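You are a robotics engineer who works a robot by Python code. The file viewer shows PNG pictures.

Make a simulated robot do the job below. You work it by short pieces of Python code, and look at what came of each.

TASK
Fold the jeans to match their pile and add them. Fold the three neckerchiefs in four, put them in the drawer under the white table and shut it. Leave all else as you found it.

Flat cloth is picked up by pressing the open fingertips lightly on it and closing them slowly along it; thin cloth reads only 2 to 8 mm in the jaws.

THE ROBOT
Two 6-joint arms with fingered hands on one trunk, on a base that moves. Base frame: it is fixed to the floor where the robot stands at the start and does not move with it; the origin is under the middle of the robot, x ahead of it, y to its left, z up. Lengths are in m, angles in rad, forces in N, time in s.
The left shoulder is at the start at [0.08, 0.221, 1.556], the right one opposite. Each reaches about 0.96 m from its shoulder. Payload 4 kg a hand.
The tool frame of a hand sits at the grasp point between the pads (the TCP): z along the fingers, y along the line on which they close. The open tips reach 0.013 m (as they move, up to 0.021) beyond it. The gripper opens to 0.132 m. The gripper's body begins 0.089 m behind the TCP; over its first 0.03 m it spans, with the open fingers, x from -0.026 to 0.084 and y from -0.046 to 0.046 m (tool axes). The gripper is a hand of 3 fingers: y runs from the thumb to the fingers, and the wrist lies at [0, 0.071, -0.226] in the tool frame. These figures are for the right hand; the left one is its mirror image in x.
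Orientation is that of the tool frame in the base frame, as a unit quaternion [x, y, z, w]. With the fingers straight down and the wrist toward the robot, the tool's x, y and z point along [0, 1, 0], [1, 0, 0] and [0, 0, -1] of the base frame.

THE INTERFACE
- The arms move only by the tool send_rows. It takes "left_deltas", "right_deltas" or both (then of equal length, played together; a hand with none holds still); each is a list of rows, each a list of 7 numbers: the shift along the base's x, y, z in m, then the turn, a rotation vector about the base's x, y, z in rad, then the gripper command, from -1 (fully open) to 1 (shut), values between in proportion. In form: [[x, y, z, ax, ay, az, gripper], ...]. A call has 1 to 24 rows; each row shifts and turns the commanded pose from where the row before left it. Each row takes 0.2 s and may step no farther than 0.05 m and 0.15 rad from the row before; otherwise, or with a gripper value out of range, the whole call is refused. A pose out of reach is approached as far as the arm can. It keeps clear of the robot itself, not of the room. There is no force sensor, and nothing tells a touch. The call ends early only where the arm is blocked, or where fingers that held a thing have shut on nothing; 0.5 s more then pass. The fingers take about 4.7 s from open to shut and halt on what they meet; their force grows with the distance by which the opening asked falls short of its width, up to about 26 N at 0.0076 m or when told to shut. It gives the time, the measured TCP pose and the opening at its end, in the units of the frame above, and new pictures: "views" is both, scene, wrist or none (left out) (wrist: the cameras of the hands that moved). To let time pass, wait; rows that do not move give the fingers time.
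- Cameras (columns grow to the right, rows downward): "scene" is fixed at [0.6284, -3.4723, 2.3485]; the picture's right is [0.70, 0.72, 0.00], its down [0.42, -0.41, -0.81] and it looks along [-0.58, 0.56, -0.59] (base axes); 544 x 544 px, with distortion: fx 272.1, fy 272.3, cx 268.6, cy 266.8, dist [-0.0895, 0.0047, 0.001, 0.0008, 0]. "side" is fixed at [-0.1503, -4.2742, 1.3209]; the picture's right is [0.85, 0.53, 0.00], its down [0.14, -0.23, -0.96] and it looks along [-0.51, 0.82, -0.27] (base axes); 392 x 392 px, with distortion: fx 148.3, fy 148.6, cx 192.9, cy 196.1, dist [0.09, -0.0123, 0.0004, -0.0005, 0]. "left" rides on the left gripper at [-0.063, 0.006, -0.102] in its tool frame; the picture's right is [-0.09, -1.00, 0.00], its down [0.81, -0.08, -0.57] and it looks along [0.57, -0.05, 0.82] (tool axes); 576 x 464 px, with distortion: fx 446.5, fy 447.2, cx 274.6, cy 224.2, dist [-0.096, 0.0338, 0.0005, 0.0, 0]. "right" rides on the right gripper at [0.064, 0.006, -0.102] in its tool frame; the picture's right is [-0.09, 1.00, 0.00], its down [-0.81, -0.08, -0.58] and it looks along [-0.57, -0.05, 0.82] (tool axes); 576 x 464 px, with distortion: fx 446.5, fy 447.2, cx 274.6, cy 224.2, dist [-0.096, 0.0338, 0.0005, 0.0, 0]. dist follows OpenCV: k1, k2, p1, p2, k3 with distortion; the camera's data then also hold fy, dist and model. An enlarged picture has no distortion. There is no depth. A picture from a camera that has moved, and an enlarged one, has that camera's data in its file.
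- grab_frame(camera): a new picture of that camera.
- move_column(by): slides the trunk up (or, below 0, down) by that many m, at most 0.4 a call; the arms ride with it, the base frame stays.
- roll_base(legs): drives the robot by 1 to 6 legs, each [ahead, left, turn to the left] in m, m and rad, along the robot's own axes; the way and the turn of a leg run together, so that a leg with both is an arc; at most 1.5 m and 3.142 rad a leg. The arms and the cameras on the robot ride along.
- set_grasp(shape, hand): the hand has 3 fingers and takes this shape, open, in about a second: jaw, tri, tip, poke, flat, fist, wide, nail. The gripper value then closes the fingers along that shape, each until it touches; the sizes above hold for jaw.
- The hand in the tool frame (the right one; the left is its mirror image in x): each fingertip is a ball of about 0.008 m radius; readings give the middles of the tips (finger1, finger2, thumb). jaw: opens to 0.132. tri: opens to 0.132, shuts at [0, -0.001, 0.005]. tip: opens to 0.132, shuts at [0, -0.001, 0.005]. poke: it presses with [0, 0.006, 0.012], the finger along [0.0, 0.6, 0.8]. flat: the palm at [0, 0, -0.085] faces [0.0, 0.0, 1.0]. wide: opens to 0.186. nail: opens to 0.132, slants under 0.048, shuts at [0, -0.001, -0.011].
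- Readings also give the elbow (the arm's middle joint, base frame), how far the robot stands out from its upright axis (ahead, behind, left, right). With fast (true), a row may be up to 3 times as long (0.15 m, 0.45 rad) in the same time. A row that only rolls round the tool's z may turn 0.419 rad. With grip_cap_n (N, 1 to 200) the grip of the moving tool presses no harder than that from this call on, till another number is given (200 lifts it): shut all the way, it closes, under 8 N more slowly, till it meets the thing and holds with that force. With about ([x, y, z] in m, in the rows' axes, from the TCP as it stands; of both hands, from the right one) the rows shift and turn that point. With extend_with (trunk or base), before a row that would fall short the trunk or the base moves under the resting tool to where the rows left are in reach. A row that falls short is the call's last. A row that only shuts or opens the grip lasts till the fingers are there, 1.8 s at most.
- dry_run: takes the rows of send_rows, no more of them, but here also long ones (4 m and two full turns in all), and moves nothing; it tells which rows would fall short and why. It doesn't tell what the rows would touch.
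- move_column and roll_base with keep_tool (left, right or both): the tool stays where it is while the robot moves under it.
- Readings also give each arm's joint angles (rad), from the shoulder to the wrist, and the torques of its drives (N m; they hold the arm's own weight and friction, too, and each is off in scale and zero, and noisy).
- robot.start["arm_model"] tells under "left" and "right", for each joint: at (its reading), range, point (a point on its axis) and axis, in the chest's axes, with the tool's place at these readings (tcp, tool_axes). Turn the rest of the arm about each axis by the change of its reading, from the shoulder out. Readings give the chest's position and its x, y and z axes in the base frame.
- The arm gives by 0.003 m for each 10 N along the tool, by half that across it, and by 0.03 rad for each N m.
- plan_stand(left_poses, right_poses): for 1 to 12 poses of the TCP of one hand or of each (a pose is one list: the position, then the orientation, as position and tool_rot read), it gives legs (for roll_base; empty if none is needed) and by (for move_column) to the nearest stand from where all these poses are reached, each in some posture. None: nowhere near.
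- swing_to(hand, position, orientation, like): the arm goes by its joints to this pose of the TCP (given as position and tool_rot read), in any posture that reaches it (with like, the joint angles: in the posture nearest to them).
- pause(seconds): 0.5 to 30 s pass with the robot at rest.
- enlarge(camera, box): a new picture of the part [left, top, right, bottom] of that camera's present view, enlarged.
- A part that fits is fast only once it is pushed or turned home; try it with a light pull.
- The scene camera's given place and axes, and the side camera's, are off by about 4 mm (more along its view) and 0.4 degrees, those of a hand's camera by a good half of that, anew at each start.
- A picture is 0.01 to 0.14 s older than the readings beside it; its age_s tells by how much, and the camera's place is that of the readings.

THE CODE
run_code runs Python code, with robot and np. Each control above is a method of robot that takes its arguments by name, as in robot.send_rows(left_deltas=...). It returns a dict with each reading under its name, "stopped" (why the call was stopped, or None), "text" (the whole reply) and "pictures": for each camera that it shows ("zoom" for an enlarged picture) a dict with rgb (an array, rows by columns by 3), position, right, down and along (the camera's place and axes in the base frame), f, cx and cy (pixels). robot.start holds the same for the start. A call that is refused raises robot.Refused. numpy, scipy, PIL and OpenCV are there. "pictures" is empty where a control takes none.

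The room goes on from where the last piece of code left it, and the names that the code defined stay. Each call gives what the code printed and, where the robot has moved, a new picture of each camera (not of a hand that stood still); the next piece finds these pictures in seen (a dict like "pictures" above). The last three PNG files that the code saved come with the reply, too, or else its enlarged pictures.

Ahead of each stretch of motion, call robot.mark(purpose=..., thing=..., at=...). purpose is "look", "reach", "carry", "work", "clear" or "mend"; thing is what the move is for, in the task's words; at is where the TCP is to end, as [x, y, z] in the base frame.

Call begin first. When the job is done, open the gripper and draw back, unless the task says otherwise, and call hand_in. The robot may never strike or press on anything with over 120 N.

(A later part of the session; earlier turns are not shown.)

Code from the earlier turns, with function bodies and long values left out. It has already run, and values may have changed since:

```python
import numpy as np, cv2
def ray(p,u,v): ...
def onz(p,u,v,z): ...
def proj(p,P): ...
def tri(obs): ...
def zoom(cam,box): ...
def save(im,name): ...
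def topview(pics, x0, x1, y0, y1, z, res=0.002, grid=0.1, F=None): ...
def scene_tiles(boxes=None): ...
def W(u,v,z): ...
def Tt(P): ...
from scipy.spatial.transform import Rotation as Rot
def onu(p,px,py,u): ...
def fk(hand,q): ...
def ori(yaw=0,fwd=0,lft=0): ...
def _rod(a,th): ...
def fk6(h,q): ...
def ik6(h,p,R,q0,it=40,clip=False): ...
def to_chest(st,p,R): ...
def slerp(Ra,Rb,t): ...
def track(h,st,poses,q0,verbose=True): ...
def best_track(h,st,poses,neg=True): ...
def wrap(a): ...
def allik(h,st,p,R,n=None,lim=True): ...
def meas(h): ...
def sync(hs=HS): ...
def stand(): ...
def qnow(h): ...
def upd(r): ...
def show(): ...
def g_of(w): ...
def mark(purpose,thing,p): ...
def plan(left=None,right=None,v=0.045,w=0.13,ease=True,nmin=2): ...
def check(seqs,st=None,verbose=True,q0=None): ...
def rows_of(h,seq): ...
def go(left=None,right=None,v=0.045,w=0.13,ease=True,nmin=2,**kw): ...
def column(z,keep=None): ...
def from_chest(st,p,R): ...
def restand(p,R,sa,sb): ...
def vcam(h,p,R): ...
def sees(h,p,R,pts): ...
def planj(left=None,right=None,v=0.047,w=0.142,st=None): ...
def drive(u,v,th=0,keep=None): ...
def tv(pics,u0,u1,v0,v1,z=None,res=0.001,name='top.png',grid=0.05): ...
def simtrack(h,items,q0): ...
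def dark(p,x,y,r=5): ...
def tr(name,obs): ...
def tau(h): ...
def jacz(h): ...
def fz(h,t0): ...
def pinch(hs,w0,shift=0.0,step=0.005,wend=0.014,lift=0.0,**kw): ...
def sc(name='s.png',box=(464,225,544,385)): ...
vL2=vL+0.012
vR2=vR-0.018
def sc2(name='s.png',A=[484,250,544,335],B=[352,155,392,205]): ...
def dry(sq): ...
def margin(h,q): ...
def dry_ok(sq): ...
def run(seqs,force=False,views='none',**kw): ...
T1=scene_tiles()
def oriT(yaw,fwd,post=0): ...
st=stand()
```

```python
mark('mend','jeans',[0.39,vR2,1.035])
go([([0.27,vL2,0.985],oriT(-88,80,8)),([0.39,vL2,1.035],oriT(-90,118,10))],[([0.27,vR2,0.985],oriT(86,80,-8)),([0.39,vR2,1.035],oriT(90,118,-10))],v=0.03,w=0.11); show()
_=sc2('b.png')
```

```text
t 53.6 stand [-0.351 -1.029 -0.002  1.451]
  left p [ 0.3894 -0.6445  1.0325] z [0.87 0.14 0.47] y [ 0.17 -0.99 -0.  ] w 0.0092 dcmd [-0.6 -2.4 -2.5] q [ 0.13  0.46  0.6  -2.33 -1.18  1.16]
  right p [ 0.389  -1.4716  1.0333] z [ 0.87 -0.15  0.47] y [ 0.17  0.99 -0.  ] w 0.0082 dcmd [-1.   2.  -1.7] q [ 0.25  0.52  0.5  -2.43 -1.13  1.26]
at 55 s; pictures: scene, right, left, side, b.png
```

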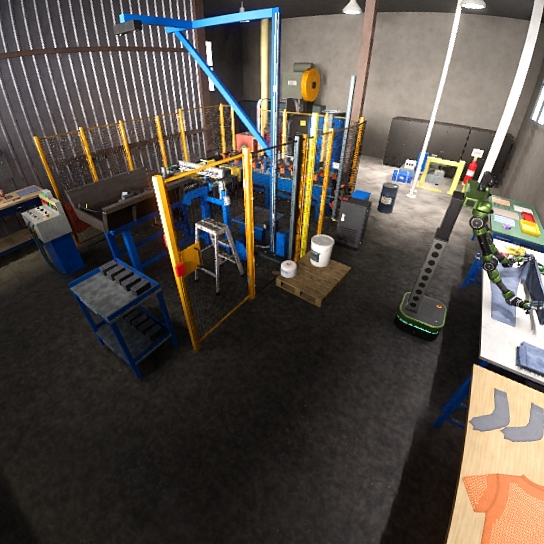

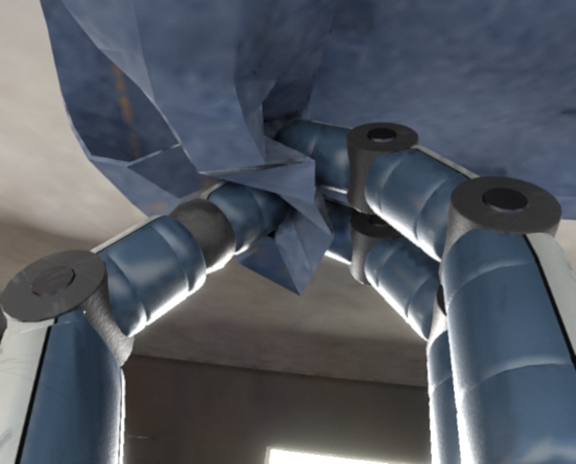

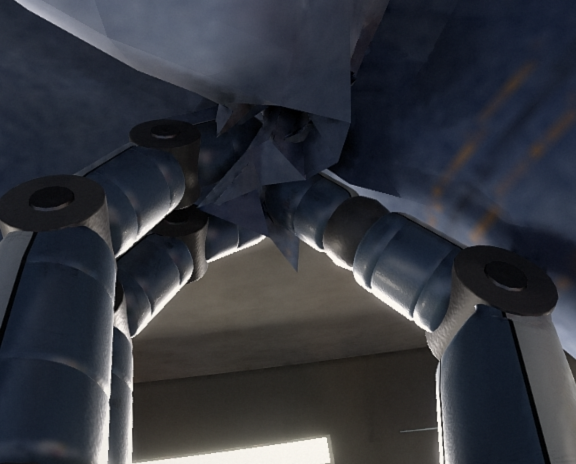

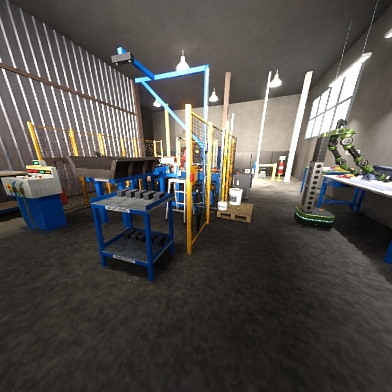

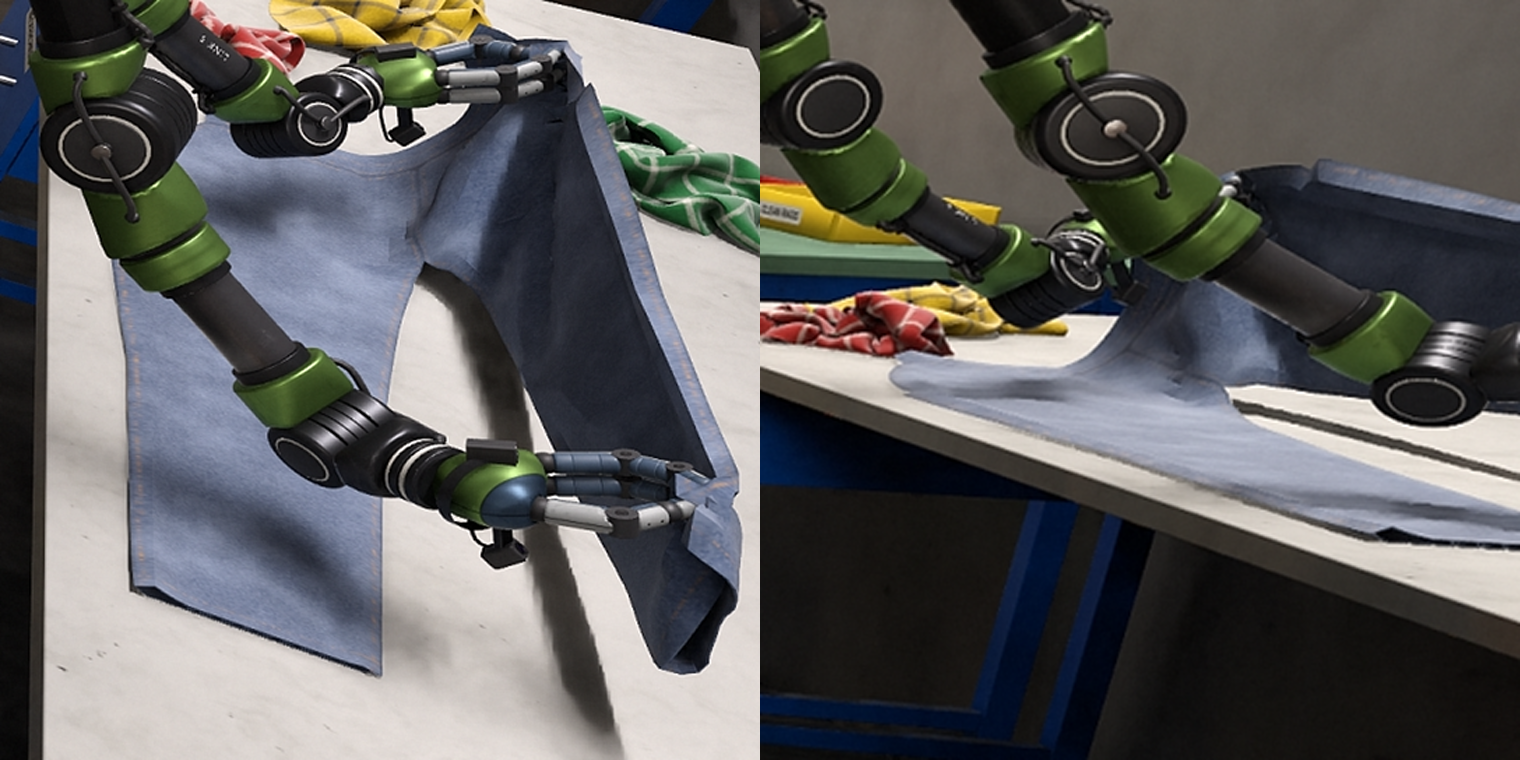

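```python
mark('work','jeans',[0.19,vR2,0.92])
go([([0.365,vL2,0.975],oriT(-90,110,10)),([0.27,vL2,0.945],oriT(-90,102,10)),([0.195,vL2,0.92],oriT(-90,90,10))],
   [([0.365,vR2,0.965],oriT(90,108,-10)),([0.27,vR2,0.935],oriT(90,100,-10)),([0.185,vR2,0.915],oriT(90,88,-10))],v=0.025,w=0.11); show()
_=sc2('b.png')
T1=scene_tiles(); tv(T1,-0.05,0.6,-1.7,-0.3,z=0.812,res=0.0015,name='a.png')
```

```text
check left rows 12 margin 0.13 at row 1 joint 2 wrist 0.73 elbow z 1.07 dq 0.15 q_end [ 0.22 -0.22  1.43 -2.01 -0.73  0.56]
check right rows 12 margin -1.35 at row 11 joint 2 wrist 1.19 elbow z 1.16 dq 0.28 q_end [ 0.44  0.95 -1.   -2.71 -1.59  1.57]
Traceback (most recent call last):
  File "code35", line 3, in <module>
    go([([0.365,vL2,0.975],oriT(-90,110,10)),([0.27,vL2,0.945],oriT(-90,102,10)),([0.195,vL2,0.92],oriT(-90,90,10))],
    ~~^^^^^^^^^^^^^^^^^^^^^^^^^^^^^^^^^^^^^^^^^^^^^^^^^^^^^^^^^^^^^^^^^^^^^^^^^^^^^^^^^^^^^^^^^^^^^^^^^^^^^^^^^^^^^^^
  File "code11", line 84, in go
    def go(left=None,right=None,v=0.045,w=0.13,ease=True,nmin=2,**kw): return run(plan(left,right,v,w,ease,nmin),**kw)
                                                                              ~~~^^^^^^^^^^^^^^^^^^^^^^^^^^^^^^^^^^^^^
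  File "code30", line 10, in run
    check(seqs); raise RuntimeError('path outside limits')
                 ^^^^^^^^^^^^^^^^^^^^^^^^^^^^^^^^^^^^^^^^^
RuntimeError: path outside limits
at 55 s; pictures: none, as the robot has not moved
```

```python
go([([0.35,vL2,0.985],oriT(-90,108,10)),([0.27,vL2,0.945],oriT(-90,100,10)),([0.195,vL2,0.92],oriT(-90,90,10))],
   [([0.35,vR2,0.975],oriT(90,105,-10)),([0.27,vR2,0.935],oriT(90,98,-10)),([0.185,vR2,0.915],oriT(90,88,-10))],v=0.025,w=0.11); show()
_=sc2('b.png')
T1=scene_tiles(); tv(T1,-0.05,0.6,-1.7,-0.3,z=0.812,res=0.0015,name='a.png')
```

```text
t 58.7 stand [-0.351 -1.029 -0.002  1.451]
  left p [ 0.1941 -0.6446  0.9204] z [0.99 0.16 0.  ] y [ 0.16 -0.99  0.  ] w 0.009 dcmd [-0.9 -2.4  0.4] q [ 0.22 -0.22  1.44 -2.01 -0.72  0.57]
  right p [ 0.1836 -1.4709  0.9142] z [ 0.99 -0.17 -0.04] y [0.17 0.99 0.  ] w 0.0082 dcmd [-1.4  2.7 -0.8] q [ 0.44 -0.2   1.42 -2.18 -0.52  0.67]
at 59 s; pictures: scene, right, left, side, b.png, a.png
```

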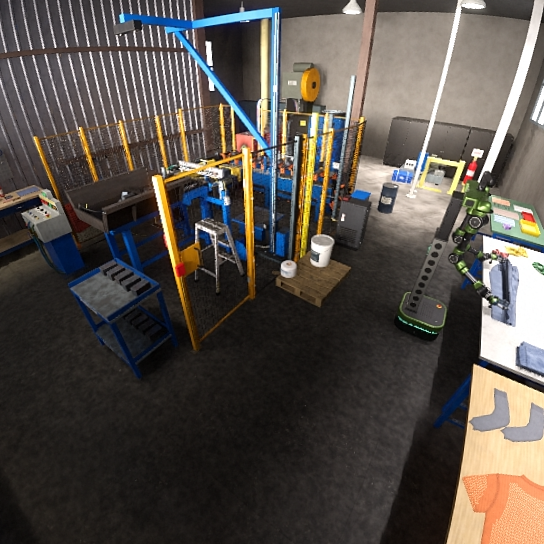

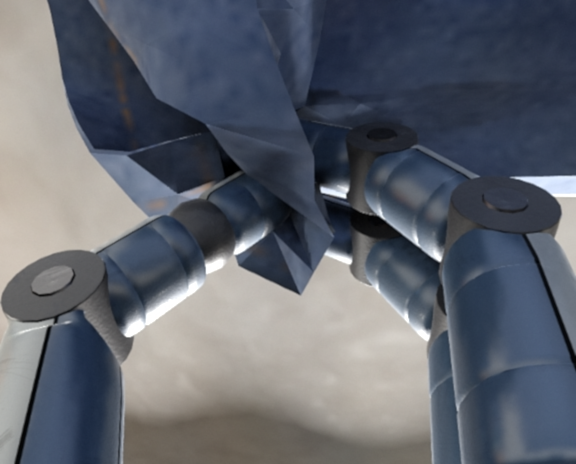

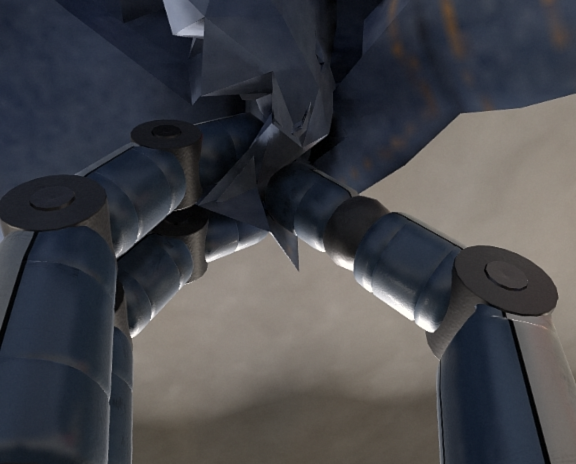

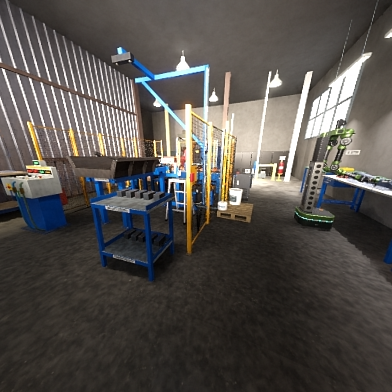

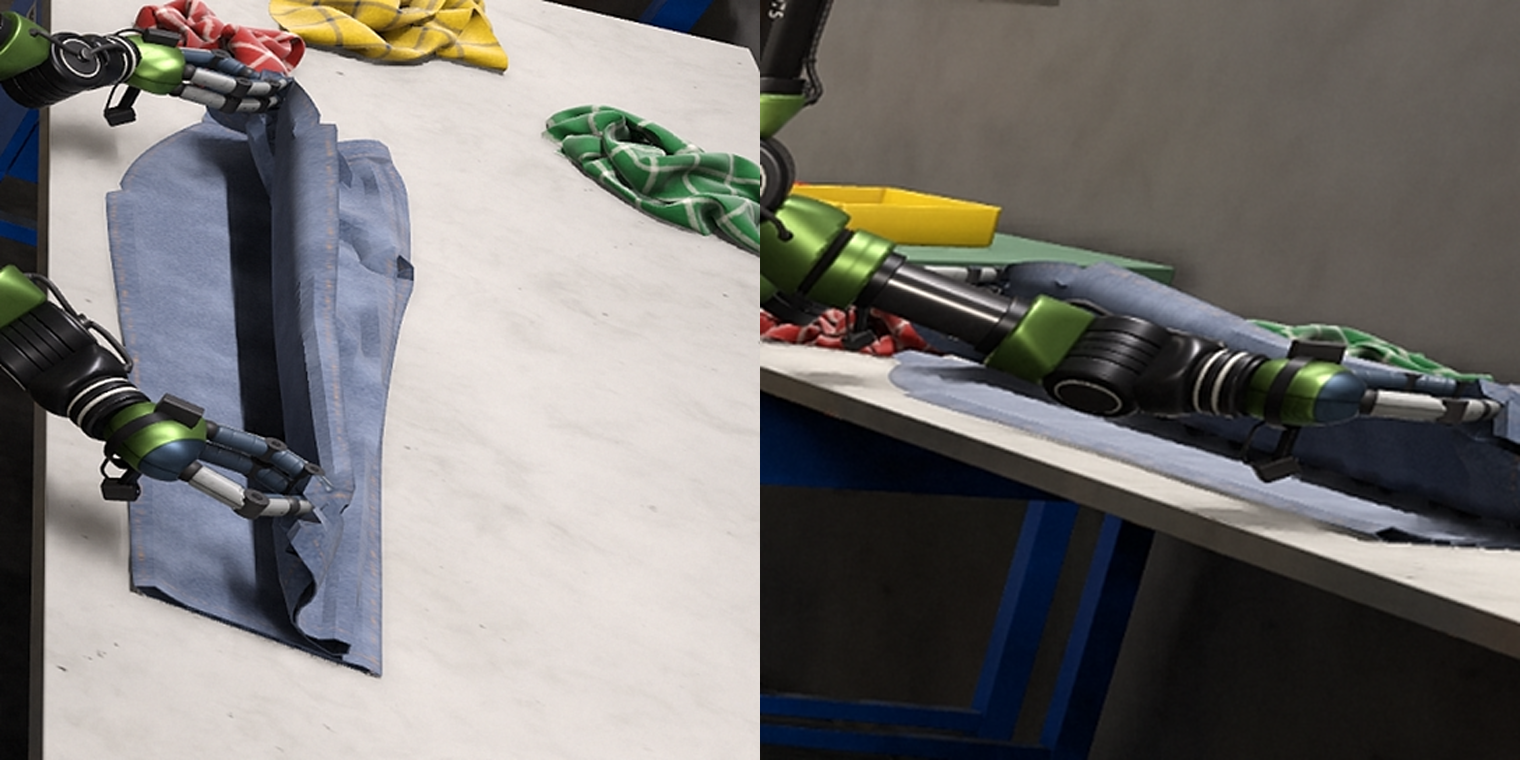

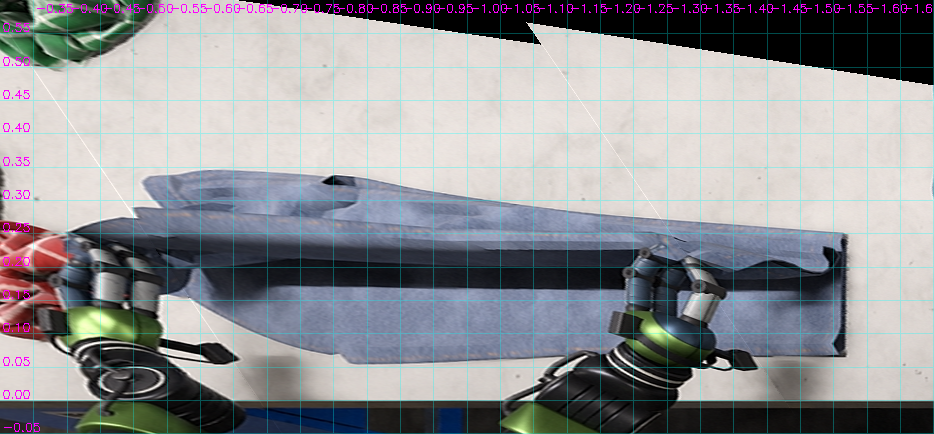

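```python
go([([0.165,vL2-0.004,0.932],oriT(-90,107,10))],[([0.165,vR2+0.004,0.932],oriT(90,107,-12))],v=0.015,w=0.08); show()
_=sc2('b.png')
```

```text
t 61.1 stand [-0.351 -1.029 -0.002  1.451]
  left p [ 0.1635 -0.6477  0.932 ] z [0.94 0.16 0.29] y [ 0.16 -0.99  0.  ] w 0.0086 dcmd [-1.5 -1.5  0. ] q [ 0.23 -0.19  1.22 -2.35 -0.99  1.09]
  right p [ 0.1639 -1.4679  0.9312] z [ 0.94 -0.19  0.29] y [0.2  0.98 0.  ] w 0.008 dcmd [-1.1  1.7 -0.8] q [ 0.42 -0.14  1.18 -2.5  -0.9   1.21]
at 61 s; pictures: scene, right, left, side, b.png
```

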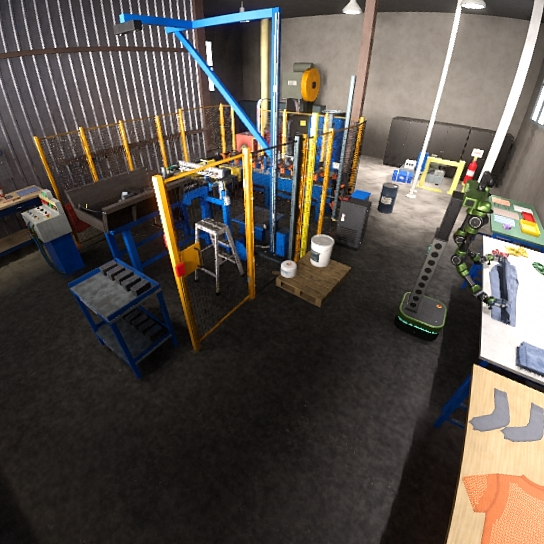

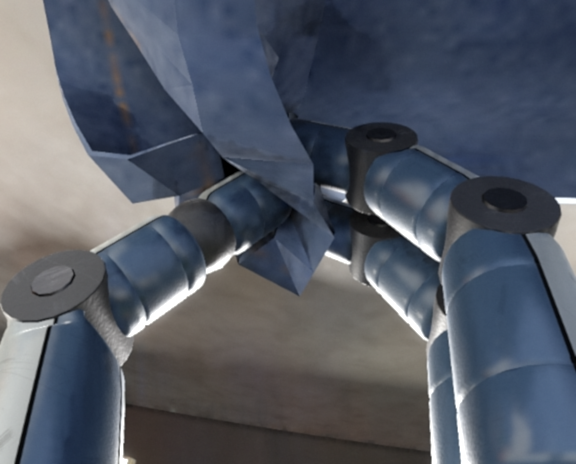

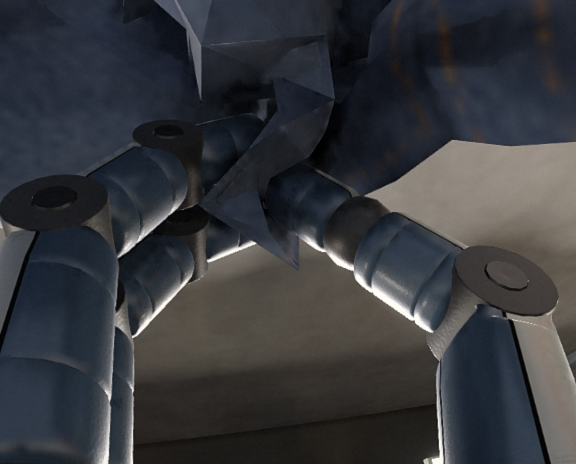

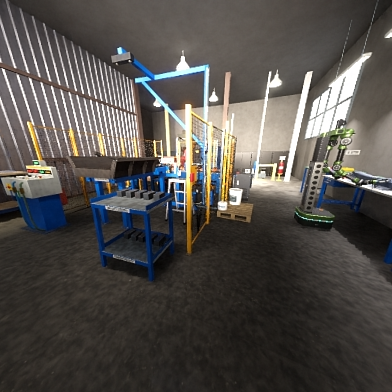

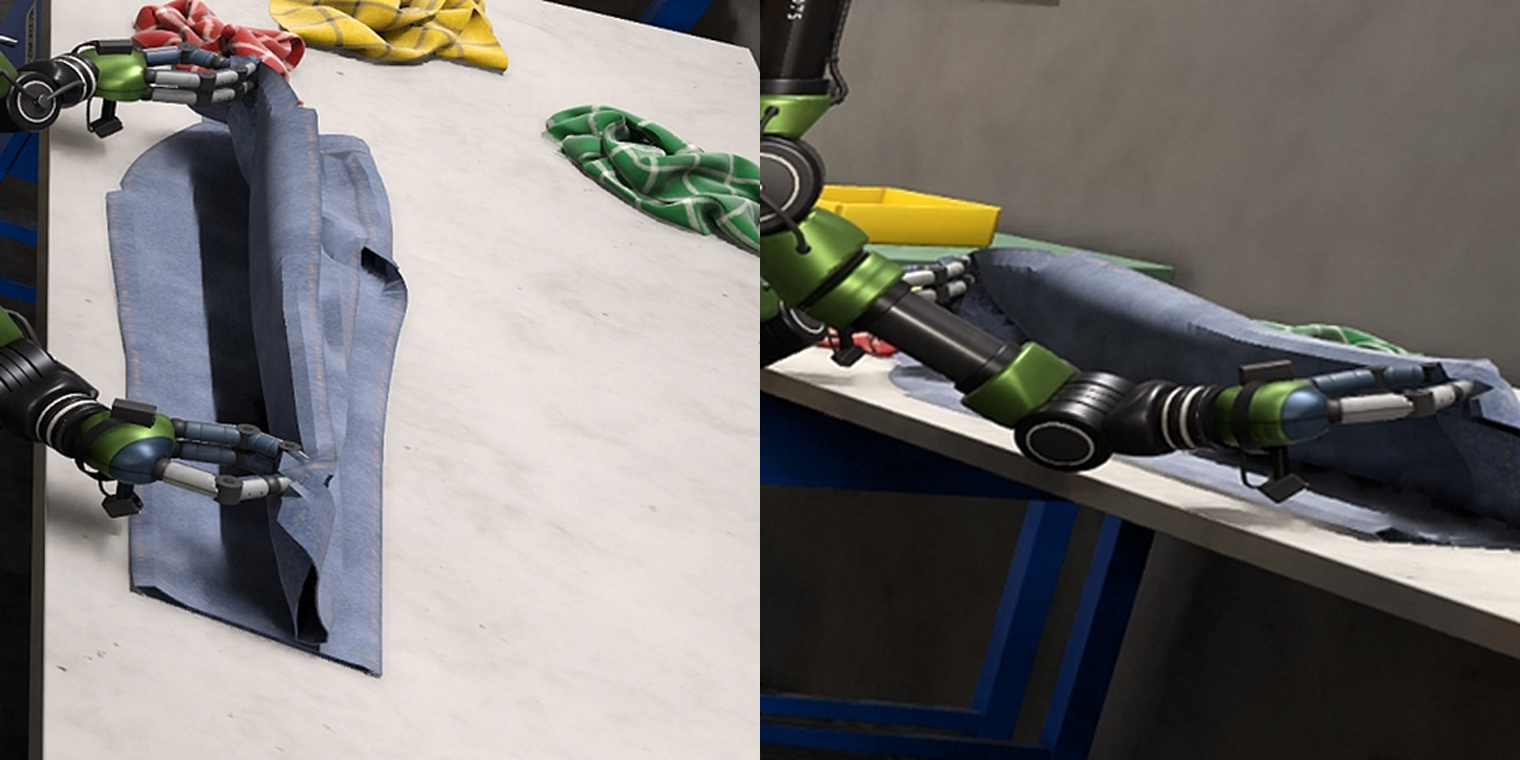

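```python
mark('mend','jeans',[0.215,vR2,0.93])
go([([0.24,vL2-0.004,0.985],oriT(-90,110,10)),([0.32,vL2-0.004,0.995],oriT(-90,110,10)),([0.28,vL2-0.004,0.955],oriT(-90,108,10)),([0.208,vL2-0.004,0.93],oriT(-90,107,10))],
   [([0.24,vR2+0.004,0.98],oriT(90,108,-12)),([0.32,vR2+0.004,0.985],oriT(90,108,-12)),([0.30,vR2+0.004,0.945],oriT(90,107,-12)),([0.218,vR2+0.004,0.93],oriT(90,107,-12))],v=0.025,w=0.08); show()
_=sc2('b.png')
```

```text
t 64.8 stand [-0.351 -1.029 -0.002  1.451]
  left p [ 0.2067 -0.6476  0.9293] z [0.94 0.16 0.29] y [ 0.17 -0.99  0.  ] w 0.0086 dcmd [-1.3 -1.4 -0.7] q [ 0.19 -0.08  1.1  -2.32 -1.02  1.07]
  right p [ 0.2175 -1.4683  0.9298] z [ 0.94 -0.2   0.29] y [0.21 0.98 0.  ] w 0.008 dcmd [-0.5  1.3 -0.2] q [ 0.35  0.    1.02 -2.42 -0.95  1.15]
at 66 s; pictures: scene, right, left, side, b.png
```

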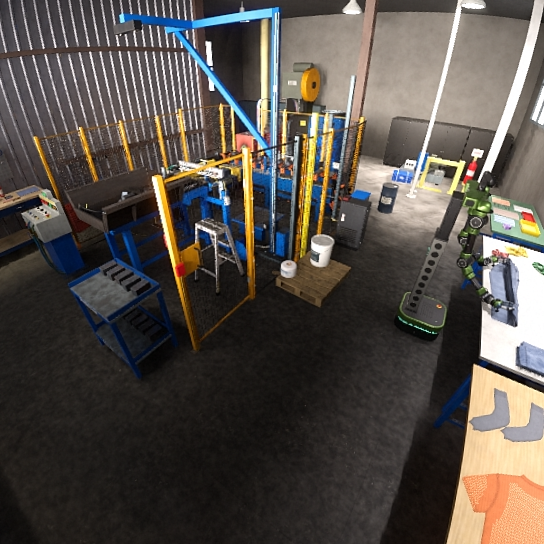

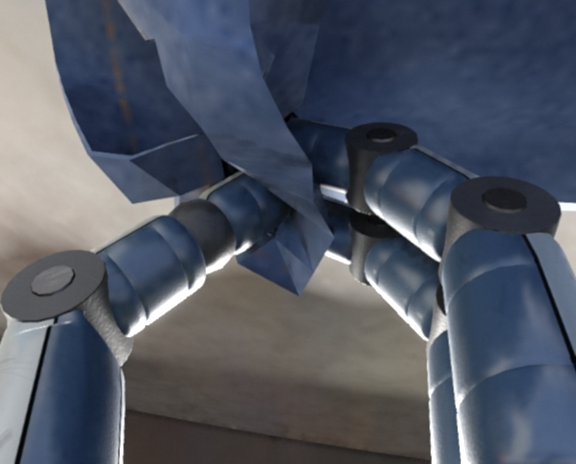

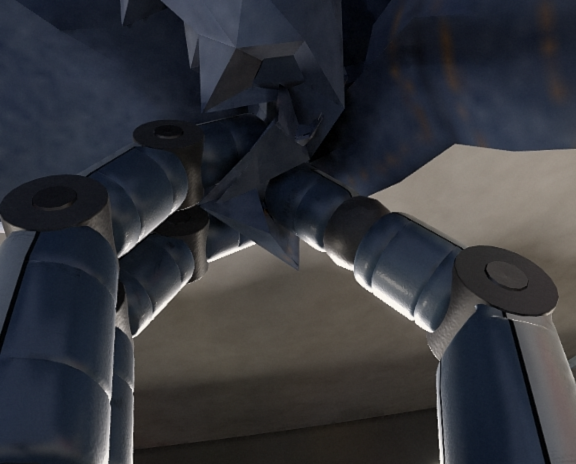

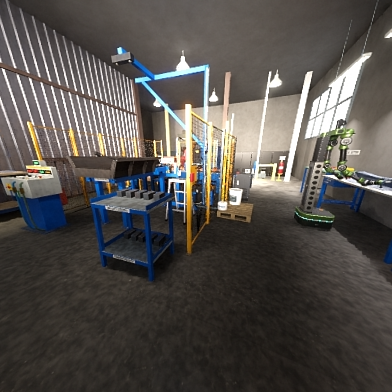

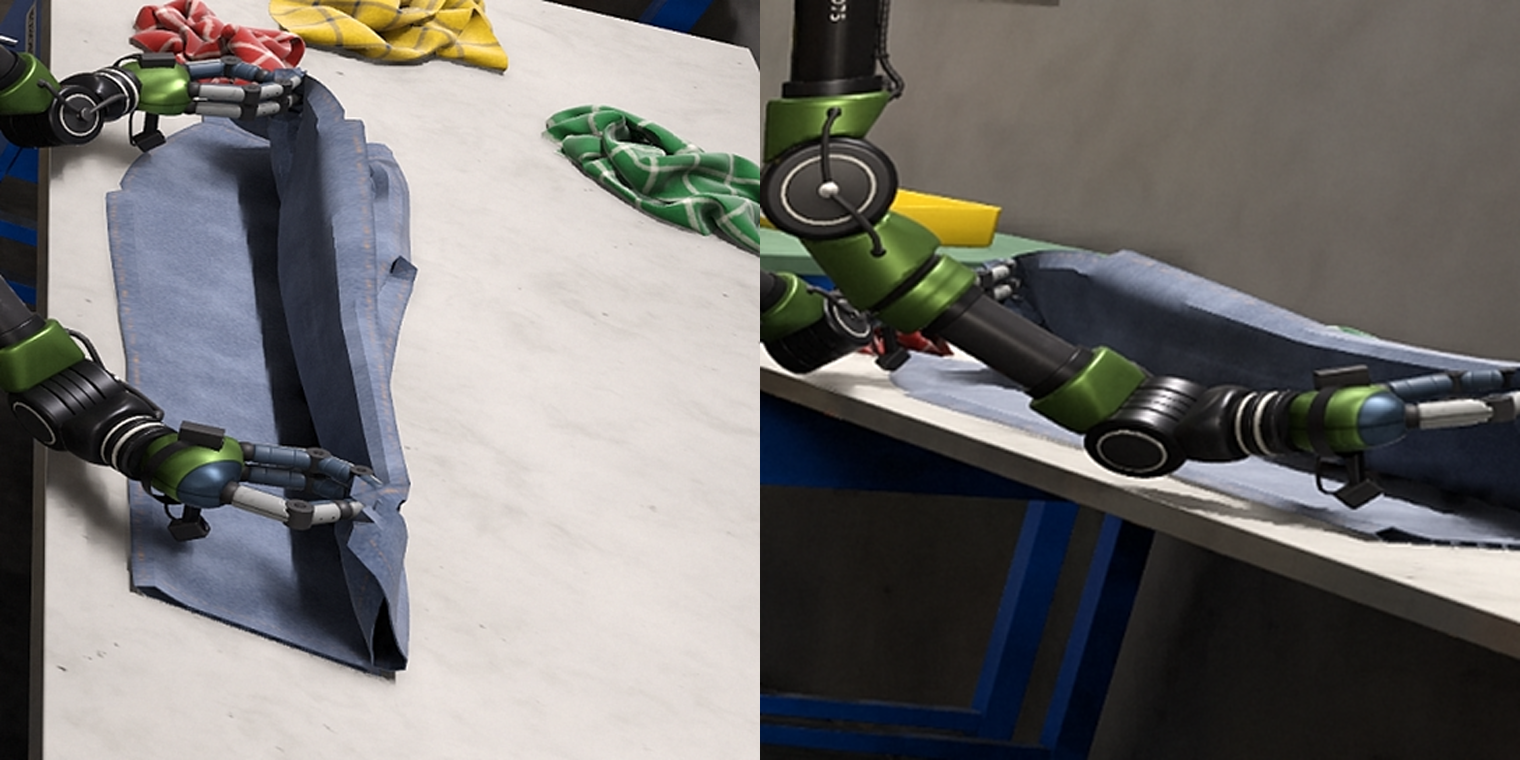

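```python
mark('clear','jeans',[0.07,vR2,0.935])
g1=g_of(0.06)
s1=plan([([0.195,vL2-0.004,0.927],oriT(-90,107,10),g1)],[([0.198,vR2+0.004,0.927],oriT(90,107,-12),g1)],nmin=7)
run(s1)
sq=plan([([0.13,vL2,0.93],oriT(-90,98,12)),([0.07,vL2,0.94],oriT(-90,80,15))],[([0.13,vR2,0.93],oriT(90,98,-14)),([0.06,vR2,0.94],oriT(90,80,-18))],v=0.025); check(sq); print(dry(sq)['text'])
_=sc2('b.png')
```

```text
check left rows 7 margin -0.13 at row 6 joint 1 wrist 0.69 elbow z 1.07 dq 0.23 q_end [ 0.28 -0.56  1.84 -1.71 -0.69  0.18]
check right rows 7 margin -0.09 at row 6 joint 1 wrist 0.47 elbow z 1.07 dq 0.27 q_end [ 0.56 -0.52  1.82 -1.81 -0.47  0.22]
left hand would fall short: row 6, 7 (row 6: the arm would meet the robot's body; short by 0.018 m and 0.105 rad; the last pose is in reach with the trunk moved by 0.1 m; with extend_with the robot looks for a place from which the rows are in reach)
right hand would fall short: row 6, 7 (row 6: the arm would meet the robot's body; short by 0.023 m and 0.105 rad; the last pose is in reach with the trunk moved by 0.1 m; with extend_with the robot looks for a place from which the rows are in reach)
left fingertips at the last pose, as now bent (base frame): [[0.703, -0.339, 0.928], [0.707, -0.336, 0.952], [0.669, -0.269, 0.94]]
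right fingertips at the last pose, as now bent (base frame): [[0.847, -1.083, 0.928], [0.851, -1.085, 0.952], [0.839, -1.161, 0.94]]
at 68 s; pictures: scene, right, left, side, b.png
```

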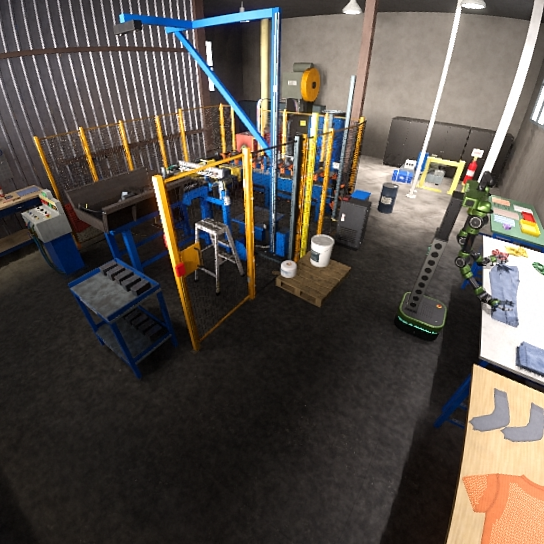

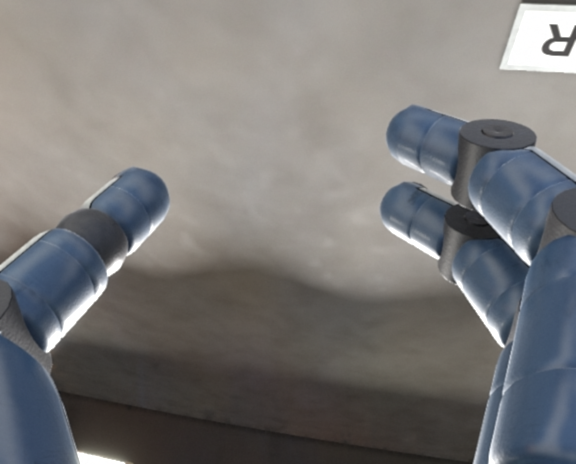

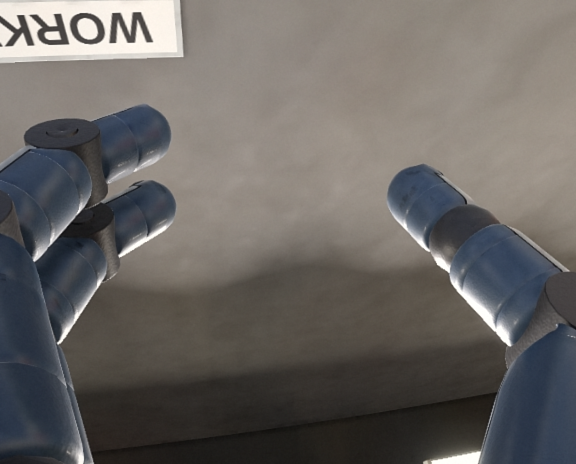

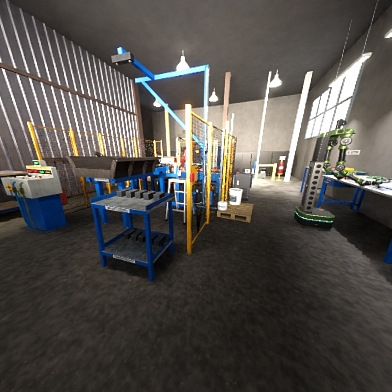

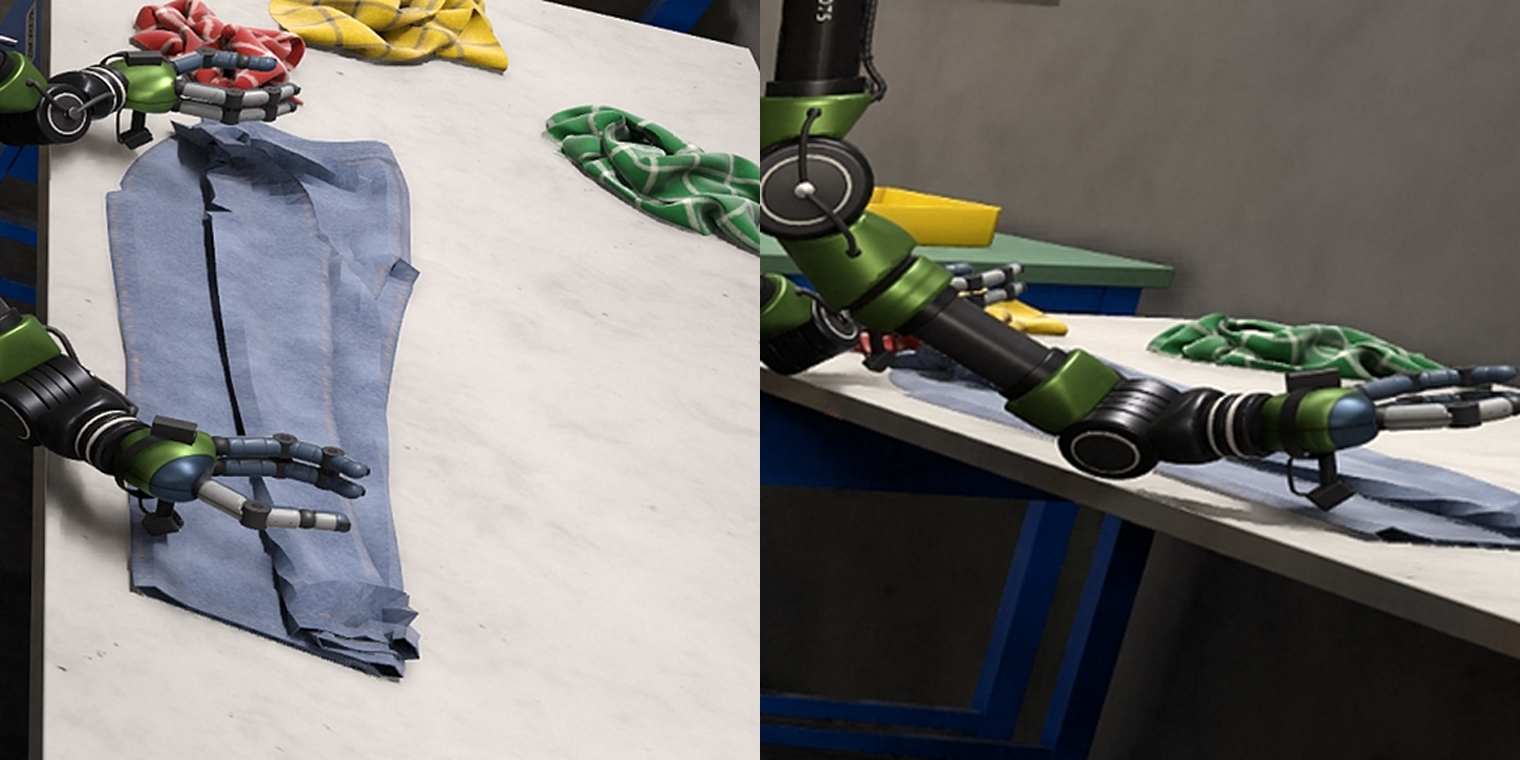

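```python
mark('mend','jeans',[0.16,-1.3,1.02])
sq=planj([([0.19,-0.68,1.0],oriT(-90,70,8)),([0.15,-0.74,1.03],ori(-95,8))],[([0.19,-1.44,1.0],oriT(90,70,-8)),([0.15,-1.36,1.03],ori(95,8))]); check(sq)
print([x[0].round(2).tolist() for x in sq['right']])
run(sq); show()
def hp(h): return robot.grab_frame(camera=h)['pictures'][h]
PL4=hp('left');PR4=hp('right')
tv([PL4,PR4],0.0,0.55,-1.65,-0.45,z=0.818,name='a.png'); _=sc2('b.png')
```

```text
check left rows 24 margin 0.11 at row 12 joint 1 wrist 0.83 elbow z 1.07 dq 0.15 q_end [-0.    0.12  2.07 -0.74 -1.89 -1.95]
check right rows 24 margin 0.15 at row 12 joint 1 wrist 0.64 elbow z 1.07 dq 0.18 q_end [ 0.1   0.13  2.07 -0.7  -1.83 -2.02]
[[0.19, -1.48, 0.92], [0.18, -1.49, 0.92], [0.17, -1.5, 0.92], [0.17, -1.5, 0.92], [0.17, -1.5, 0.93], [0.17, -1.5, 0.94], [0.17, -1.49, 0.95], [0.18, -1.48, 0.96], [0.18, -1.47, 0.97], [0.18, -1.47, 0.98], [0.19, -1.46, 0.99], [0.19, -1.45, 1.0], [0.19, -1.44, 1.0], [0.19, -1.44, 1.0], [0.19, -1.43, 1.0], [0.19, -1.43, 1.0], [0.19, -1.43, 1.0], [0.19, -1.43, 1.0], [0.19, -1.43, 1.0], [0.18, -1.42, 1.0], [0.18, -1.41, 1.0], [0.17, -1.39, 1.01], [0.16, -1.37, 1.02], [0.15, -1.36, 1.03]]
t 73.2 stand [-0.351 -1.029 -0.002  1.451]
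  left p [ 0.1493 -0.7399  1.0307] z [ 0.14  0.   -0.99] y [-0.09 -1.   -0.01] w 0.0602 dcmd [-0.7  0.1  0.7] q [-0.01  0.12  2.08 -0.74 -1.89 -1.96]
  right p [ 0.1488 -1.3594  1.0311] z [ 0.14  0.   -0.99] y [-0.09  1.   -0.01] w 0.06 dcmd [-1.2  0.6  1.1] q [ 0.1   0.13  2.08 -0.7  -1.83 -2.03]
at 73 s; pictures: scene, right, left, side, a.png, b.png
```

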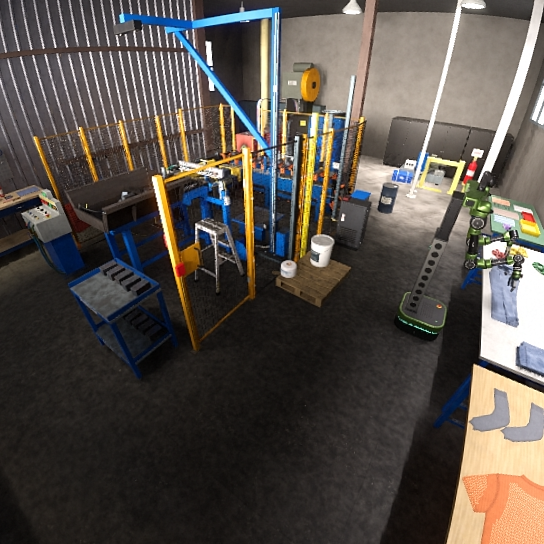

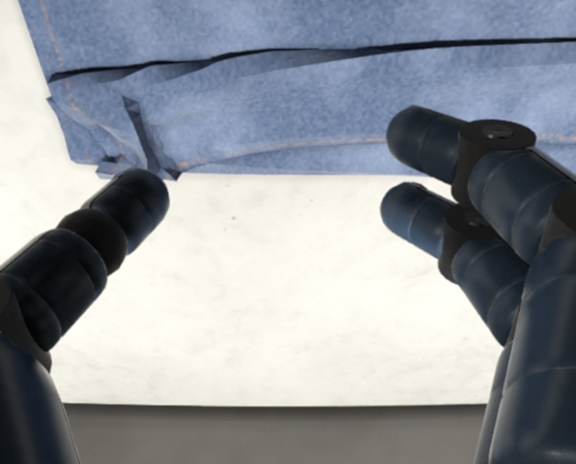

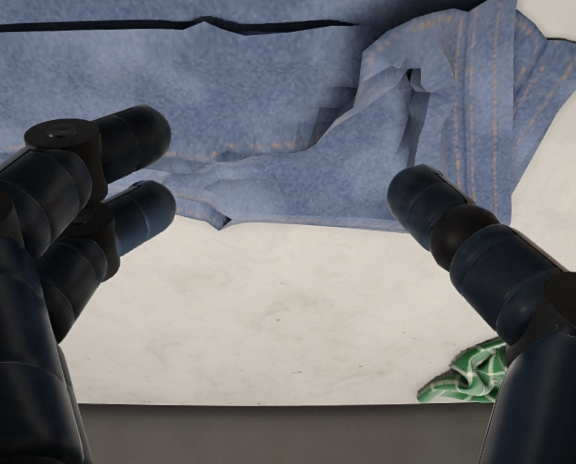

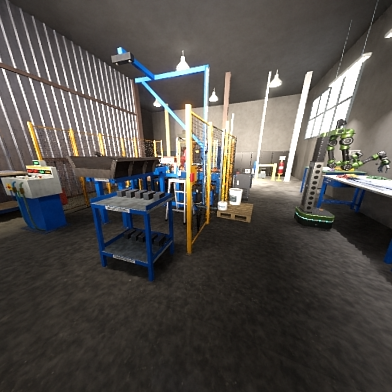

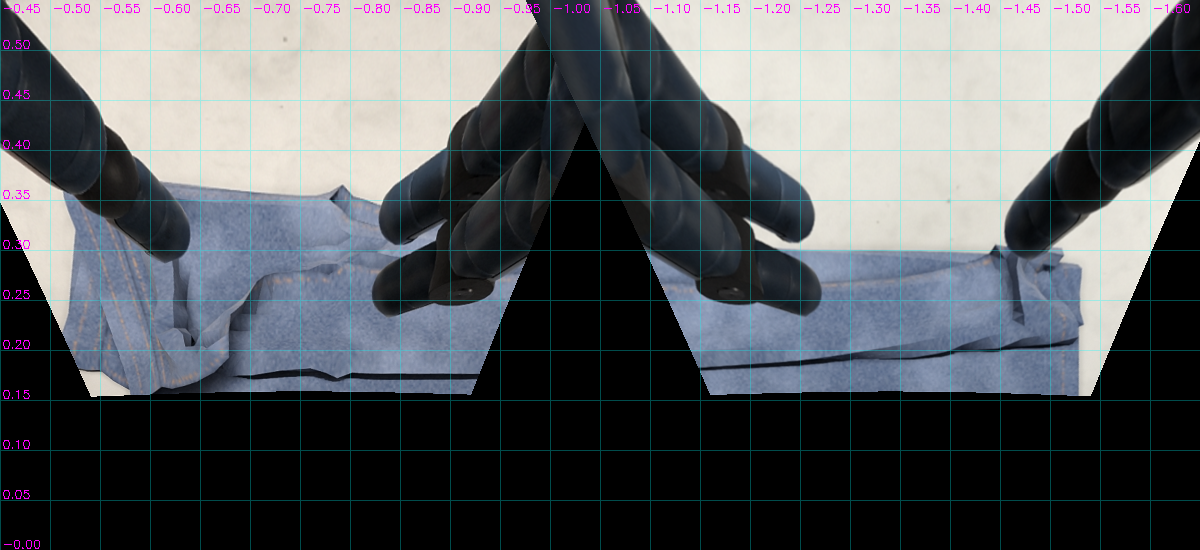

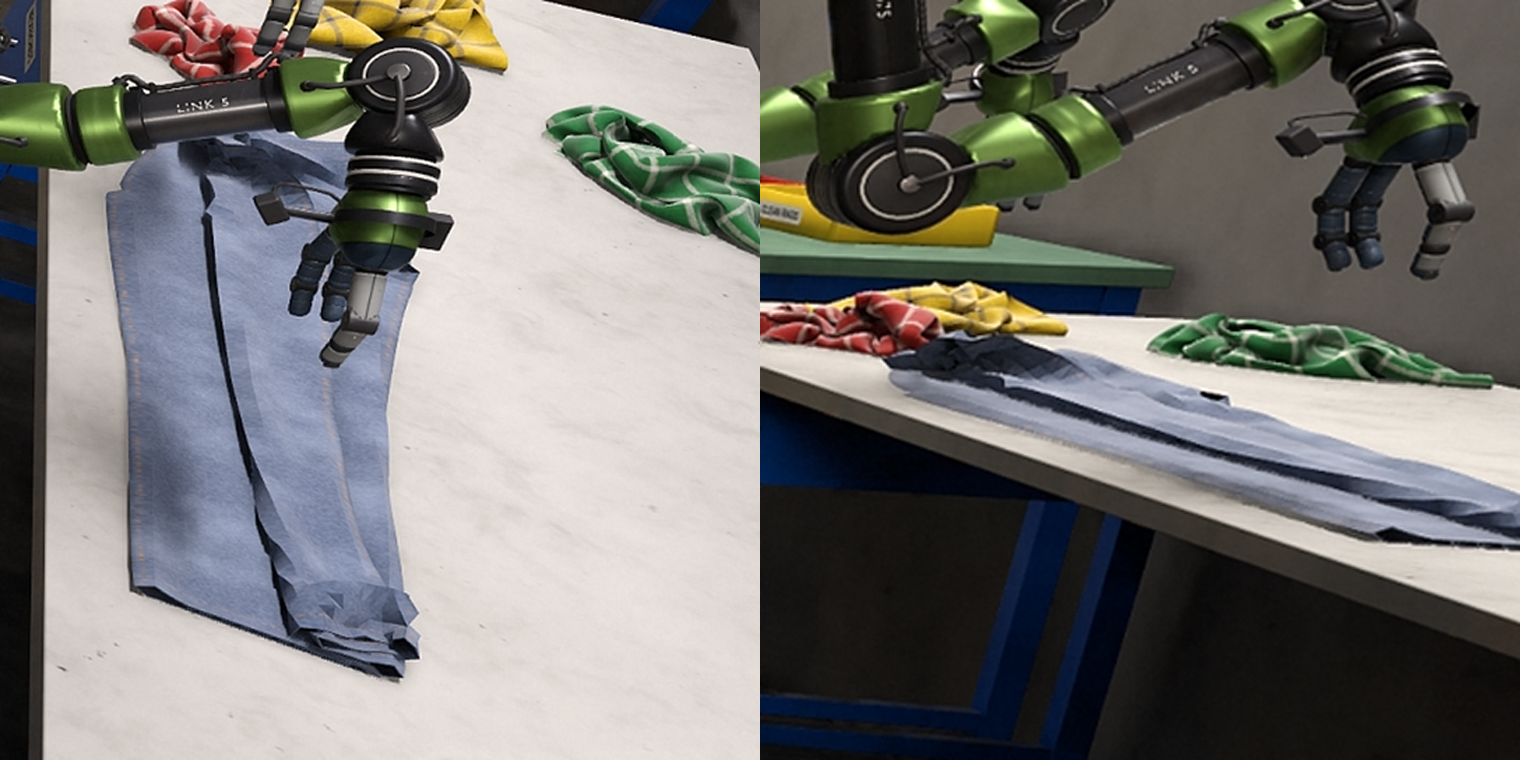

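```python
a=zoom('right',[20,40,220,200]); b=zoom('left',[180,0,540,250]); c=zoom('scene',[496,310,526,332]); d=zoom('scene',[488,255,524,285])
save(np.vstack([np.hstack([cv2.resize(a['rgb'],(700,560)),cv2.resize(b['rgb'],(806,560))]),np.hstack([cv2.resize(c['rgb'],(764,560),interpolation=cv2.INTER_CUBIC),cv2.resize(d['rgb'],(742,560),interpolation=cv2.INTER_CUBIC)])]),'a.png')
for su in (-0.05,-0.12):
  st=(su,-1.13,0,1.58)
  for h,v,sg in (('right',-1.49,1),('left',-0.79,-1)):
    for yaw in (0,15):
      poses=[([0.28,v,0.89],ori(sg*yaw)),([0.28,v,0.825],ori(sg*yaw)),([0.22,v,0.90],ori(sg*yaw,10)),([0.10,v,0.83],ori(sg*yaw,20))]
      s=[x for x in allik(h,st,*poses[0],lim=False) if x[4]<0]; print(su,h,yaw); track(h,st,poses,s[0])
```

```text
-0.05 right 0
r [ 0.28 -1.49  0.89] q [ 0.41 -0.06  1.48 -0.3  -2.06 -0.46] mg -0.05 j4 wr 2.06 elb z 1.20 
r [ 0.28  -1.49   0.825] q [ 0.41  0.01  1.2  -0.27 -1.86 -0.4 ] mg 0.04 j4 wr 1.86 elb z 1.21 
r [ 0.22 -1.49  0.9 ] q [ 0.57 -0.3   1.76 -0.29 -1.9  -0.6 ] mg 0.11 j4 wr 1.89 elb z 1.21 
r [ 0.1  -1.49  0.83] q [ 1.18 -0.51  1.68 -0.33 -1.32 -1.07] mg -0.08 j1 wr 1.32 elb z 1.23 
-0.05 right 15
r [ 0.28 -1.49  0.89] q [ 0.36 -0.08  1.51 -0.42 -1.98 -0.69] mg 0.02 j4 wr 1.98 elb z 1.20 
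r [ 0.28  -1.49   0.825] q [ 0.36 -0.02  1.23 -0.4  -1.8  -0.6 ] mg 0.11 j4 wr 1.80 elb z 1.20 
r [ 0.22 -1.49  0.9 ] q [ 0.51 -0.33  1.78 -0.4  -1.8  -0.78] mg 0.10 j1 wr 1.80 elb z 1.21 
r [ 0.1  -1.49  0.83] q [ 1.14 -0.55  1.7  -0.41 -1.16 -1.21] mg -0.12 j1 wr 1.16 elb z 1.24 
-0.05 left 0
l [ 0.28 -0.79  0.89] q [ 0.36 -0.08  1.5  -0.26 -2.07 -0.41] mg -0.07 j4 wr 2.07 elb z 1.20 
l [ 0.28  -0.79   0.825] q [ 0.36 -0.01  1.23 -0.24 -1.87 -0.35] mg 0.03 j4 wr 1.87 elb z 1.20 
l [ 0.22 -0.79  0.9 ] q [ 0.5  -0.33  1.78 -0.26 -1.91 -0.53] mg 0.09 j4 wr 1.90 elb z 1.21 
l [ 0.1  -0.79  0.83] q [ 1.12 -0.55  1.7  -0.33 -1.32 -1.01] mg -0.12 j1 wr 1.32 elb z 1.24 
-0.05 left 15
l [ 0.28 -0.79  0.89] q [ 0.31 -0.1   1.52 -0.39 -2.01 -0.63] mg 0.00 j4 wr 2.01 elb z 1.20 
l [ 0.28  -0.79   0.825] q [ 0.31 -0.04  1.25 -0.37 -1.82 -0.55] mg 0.09 j4 wr 1.82 elb z 1.20 
l [ 0.22 -0.79  0.9 ] q [ 0.44 -0.36  1.8  -0.37 -1.82 -0.71] mg 0.07 j1 wr 1.82 elb z 1.22 
l [ 0.1  -0.79  0.83] q [ 1.07 -0.59  1.71 -0.41 -1.17 -1.13] mg -0.16 j1 wr 1.17 elb z 1.25 
-0.12 right 0
r [ 0.28 -1.49  0.89] q [ 0.34  0.12  1.27 -0.25 -2.05 -0.38] mg -0.04 j4 wr 2.05 elb z 1.21 
r [ 0.28  -1.49   0.825] q [ 0.34  0.21  0.95 -0.23 -1.82 -0.32] mg 0.06 j4 wr 1.82 elb z 1.22 
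r [ 0.22 -1.49  0.9 ] q [ 0.45 -0.14  1.62 -0.24 -1.95 -0.48] mg 0.06 j4 wr 1.89 elb z 1.20 
r [ 0.1  -1.49  0.83] q [ 0.83 -0.42  1.63 -0.26 -1.46 -0.77] mg 0.01 j1 wr 1.46 elb z 1.22 
-0.12 right 15
r [ 0.28 -1.49  0.89] q [ 0.3   0.1   1.3  -0.39 -1.99 -0.61] mg 0.02 j4 wr 1.99 elb z 1.21 
r [ 0.28  -1.49   0.825] q [ 0.3   0.18  0.99 -0.36 -1.77 -0.53] mg 0.12 j4 wr 1.77 elb z 1.22 
r [ 0.22 -1.49  0.9 ] q [ 0.4  -0.17  1.64 -0.36 -1.87 -0.68] mg 0.14 j4 wr 1.83 elb z 1.20 
r [ 0.1  -1.49  0.83] q [ 0.77 -0.45  1.65 -0.36 -1.33 -0.89] mg -0.02 j1 wr 1.33 elb z 1.23 
-0.12 left 0
l [ 0.28 -0.79  0.89] q [ 0.3   0.1   1.29 -0.22 -2.07 -0.33] mg -0.06 j4 wr 2.07 elb z 1.21 
l [ 0.28  -0.79   0.825] q [ 0.3   0.19  0.98 -0.2  -1.84 -0.28] mg 0.05 j4 wr 1.84 elb z 1.22 
l [ 0.22 -0.79  0.9 ] q [ 0.39 -0.17  1.64 -0.21 -1.96 -0.42] mg 0.05 j4 wr 1.91 elb z 1.20 
l [ 0.1  -0.79  0.83] q [ 0.75 -0.45  1.65 -0.24 -1.46 -0.69] mg -0.02 j1 wr 1.46 elb z 1.23 
-0.12 left 15
l [ 0.28 -0.79  0.89] q [ 0.26  0.08  1.32 -0.36 -2.01 -0.57] mg -0.00 j4 wr 2.01 elb z 1.21 
l [ 0.28  -0.79   0.825] q [ 0.26  0.16  1.01 -0.33 -1.8  -0.49] mg 0.10 j4 wr 1.80 elb z 1.22 
l [ 0.22 -0.79  0.9 ] q [ 0.34 -0.19  1.66 -0.34 -1.89 -0.62] mg 0.12 j4 wr 1.85 elb z 1.20 
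l [ 0.1  -0.79  0.83] q [ 0.68 -0.48  1.66 -0.35 -1.35 -0.8 ] mg -0.05 j1 wr 1.35 elb z 1.23
at 73 s; pictures: a.png
```

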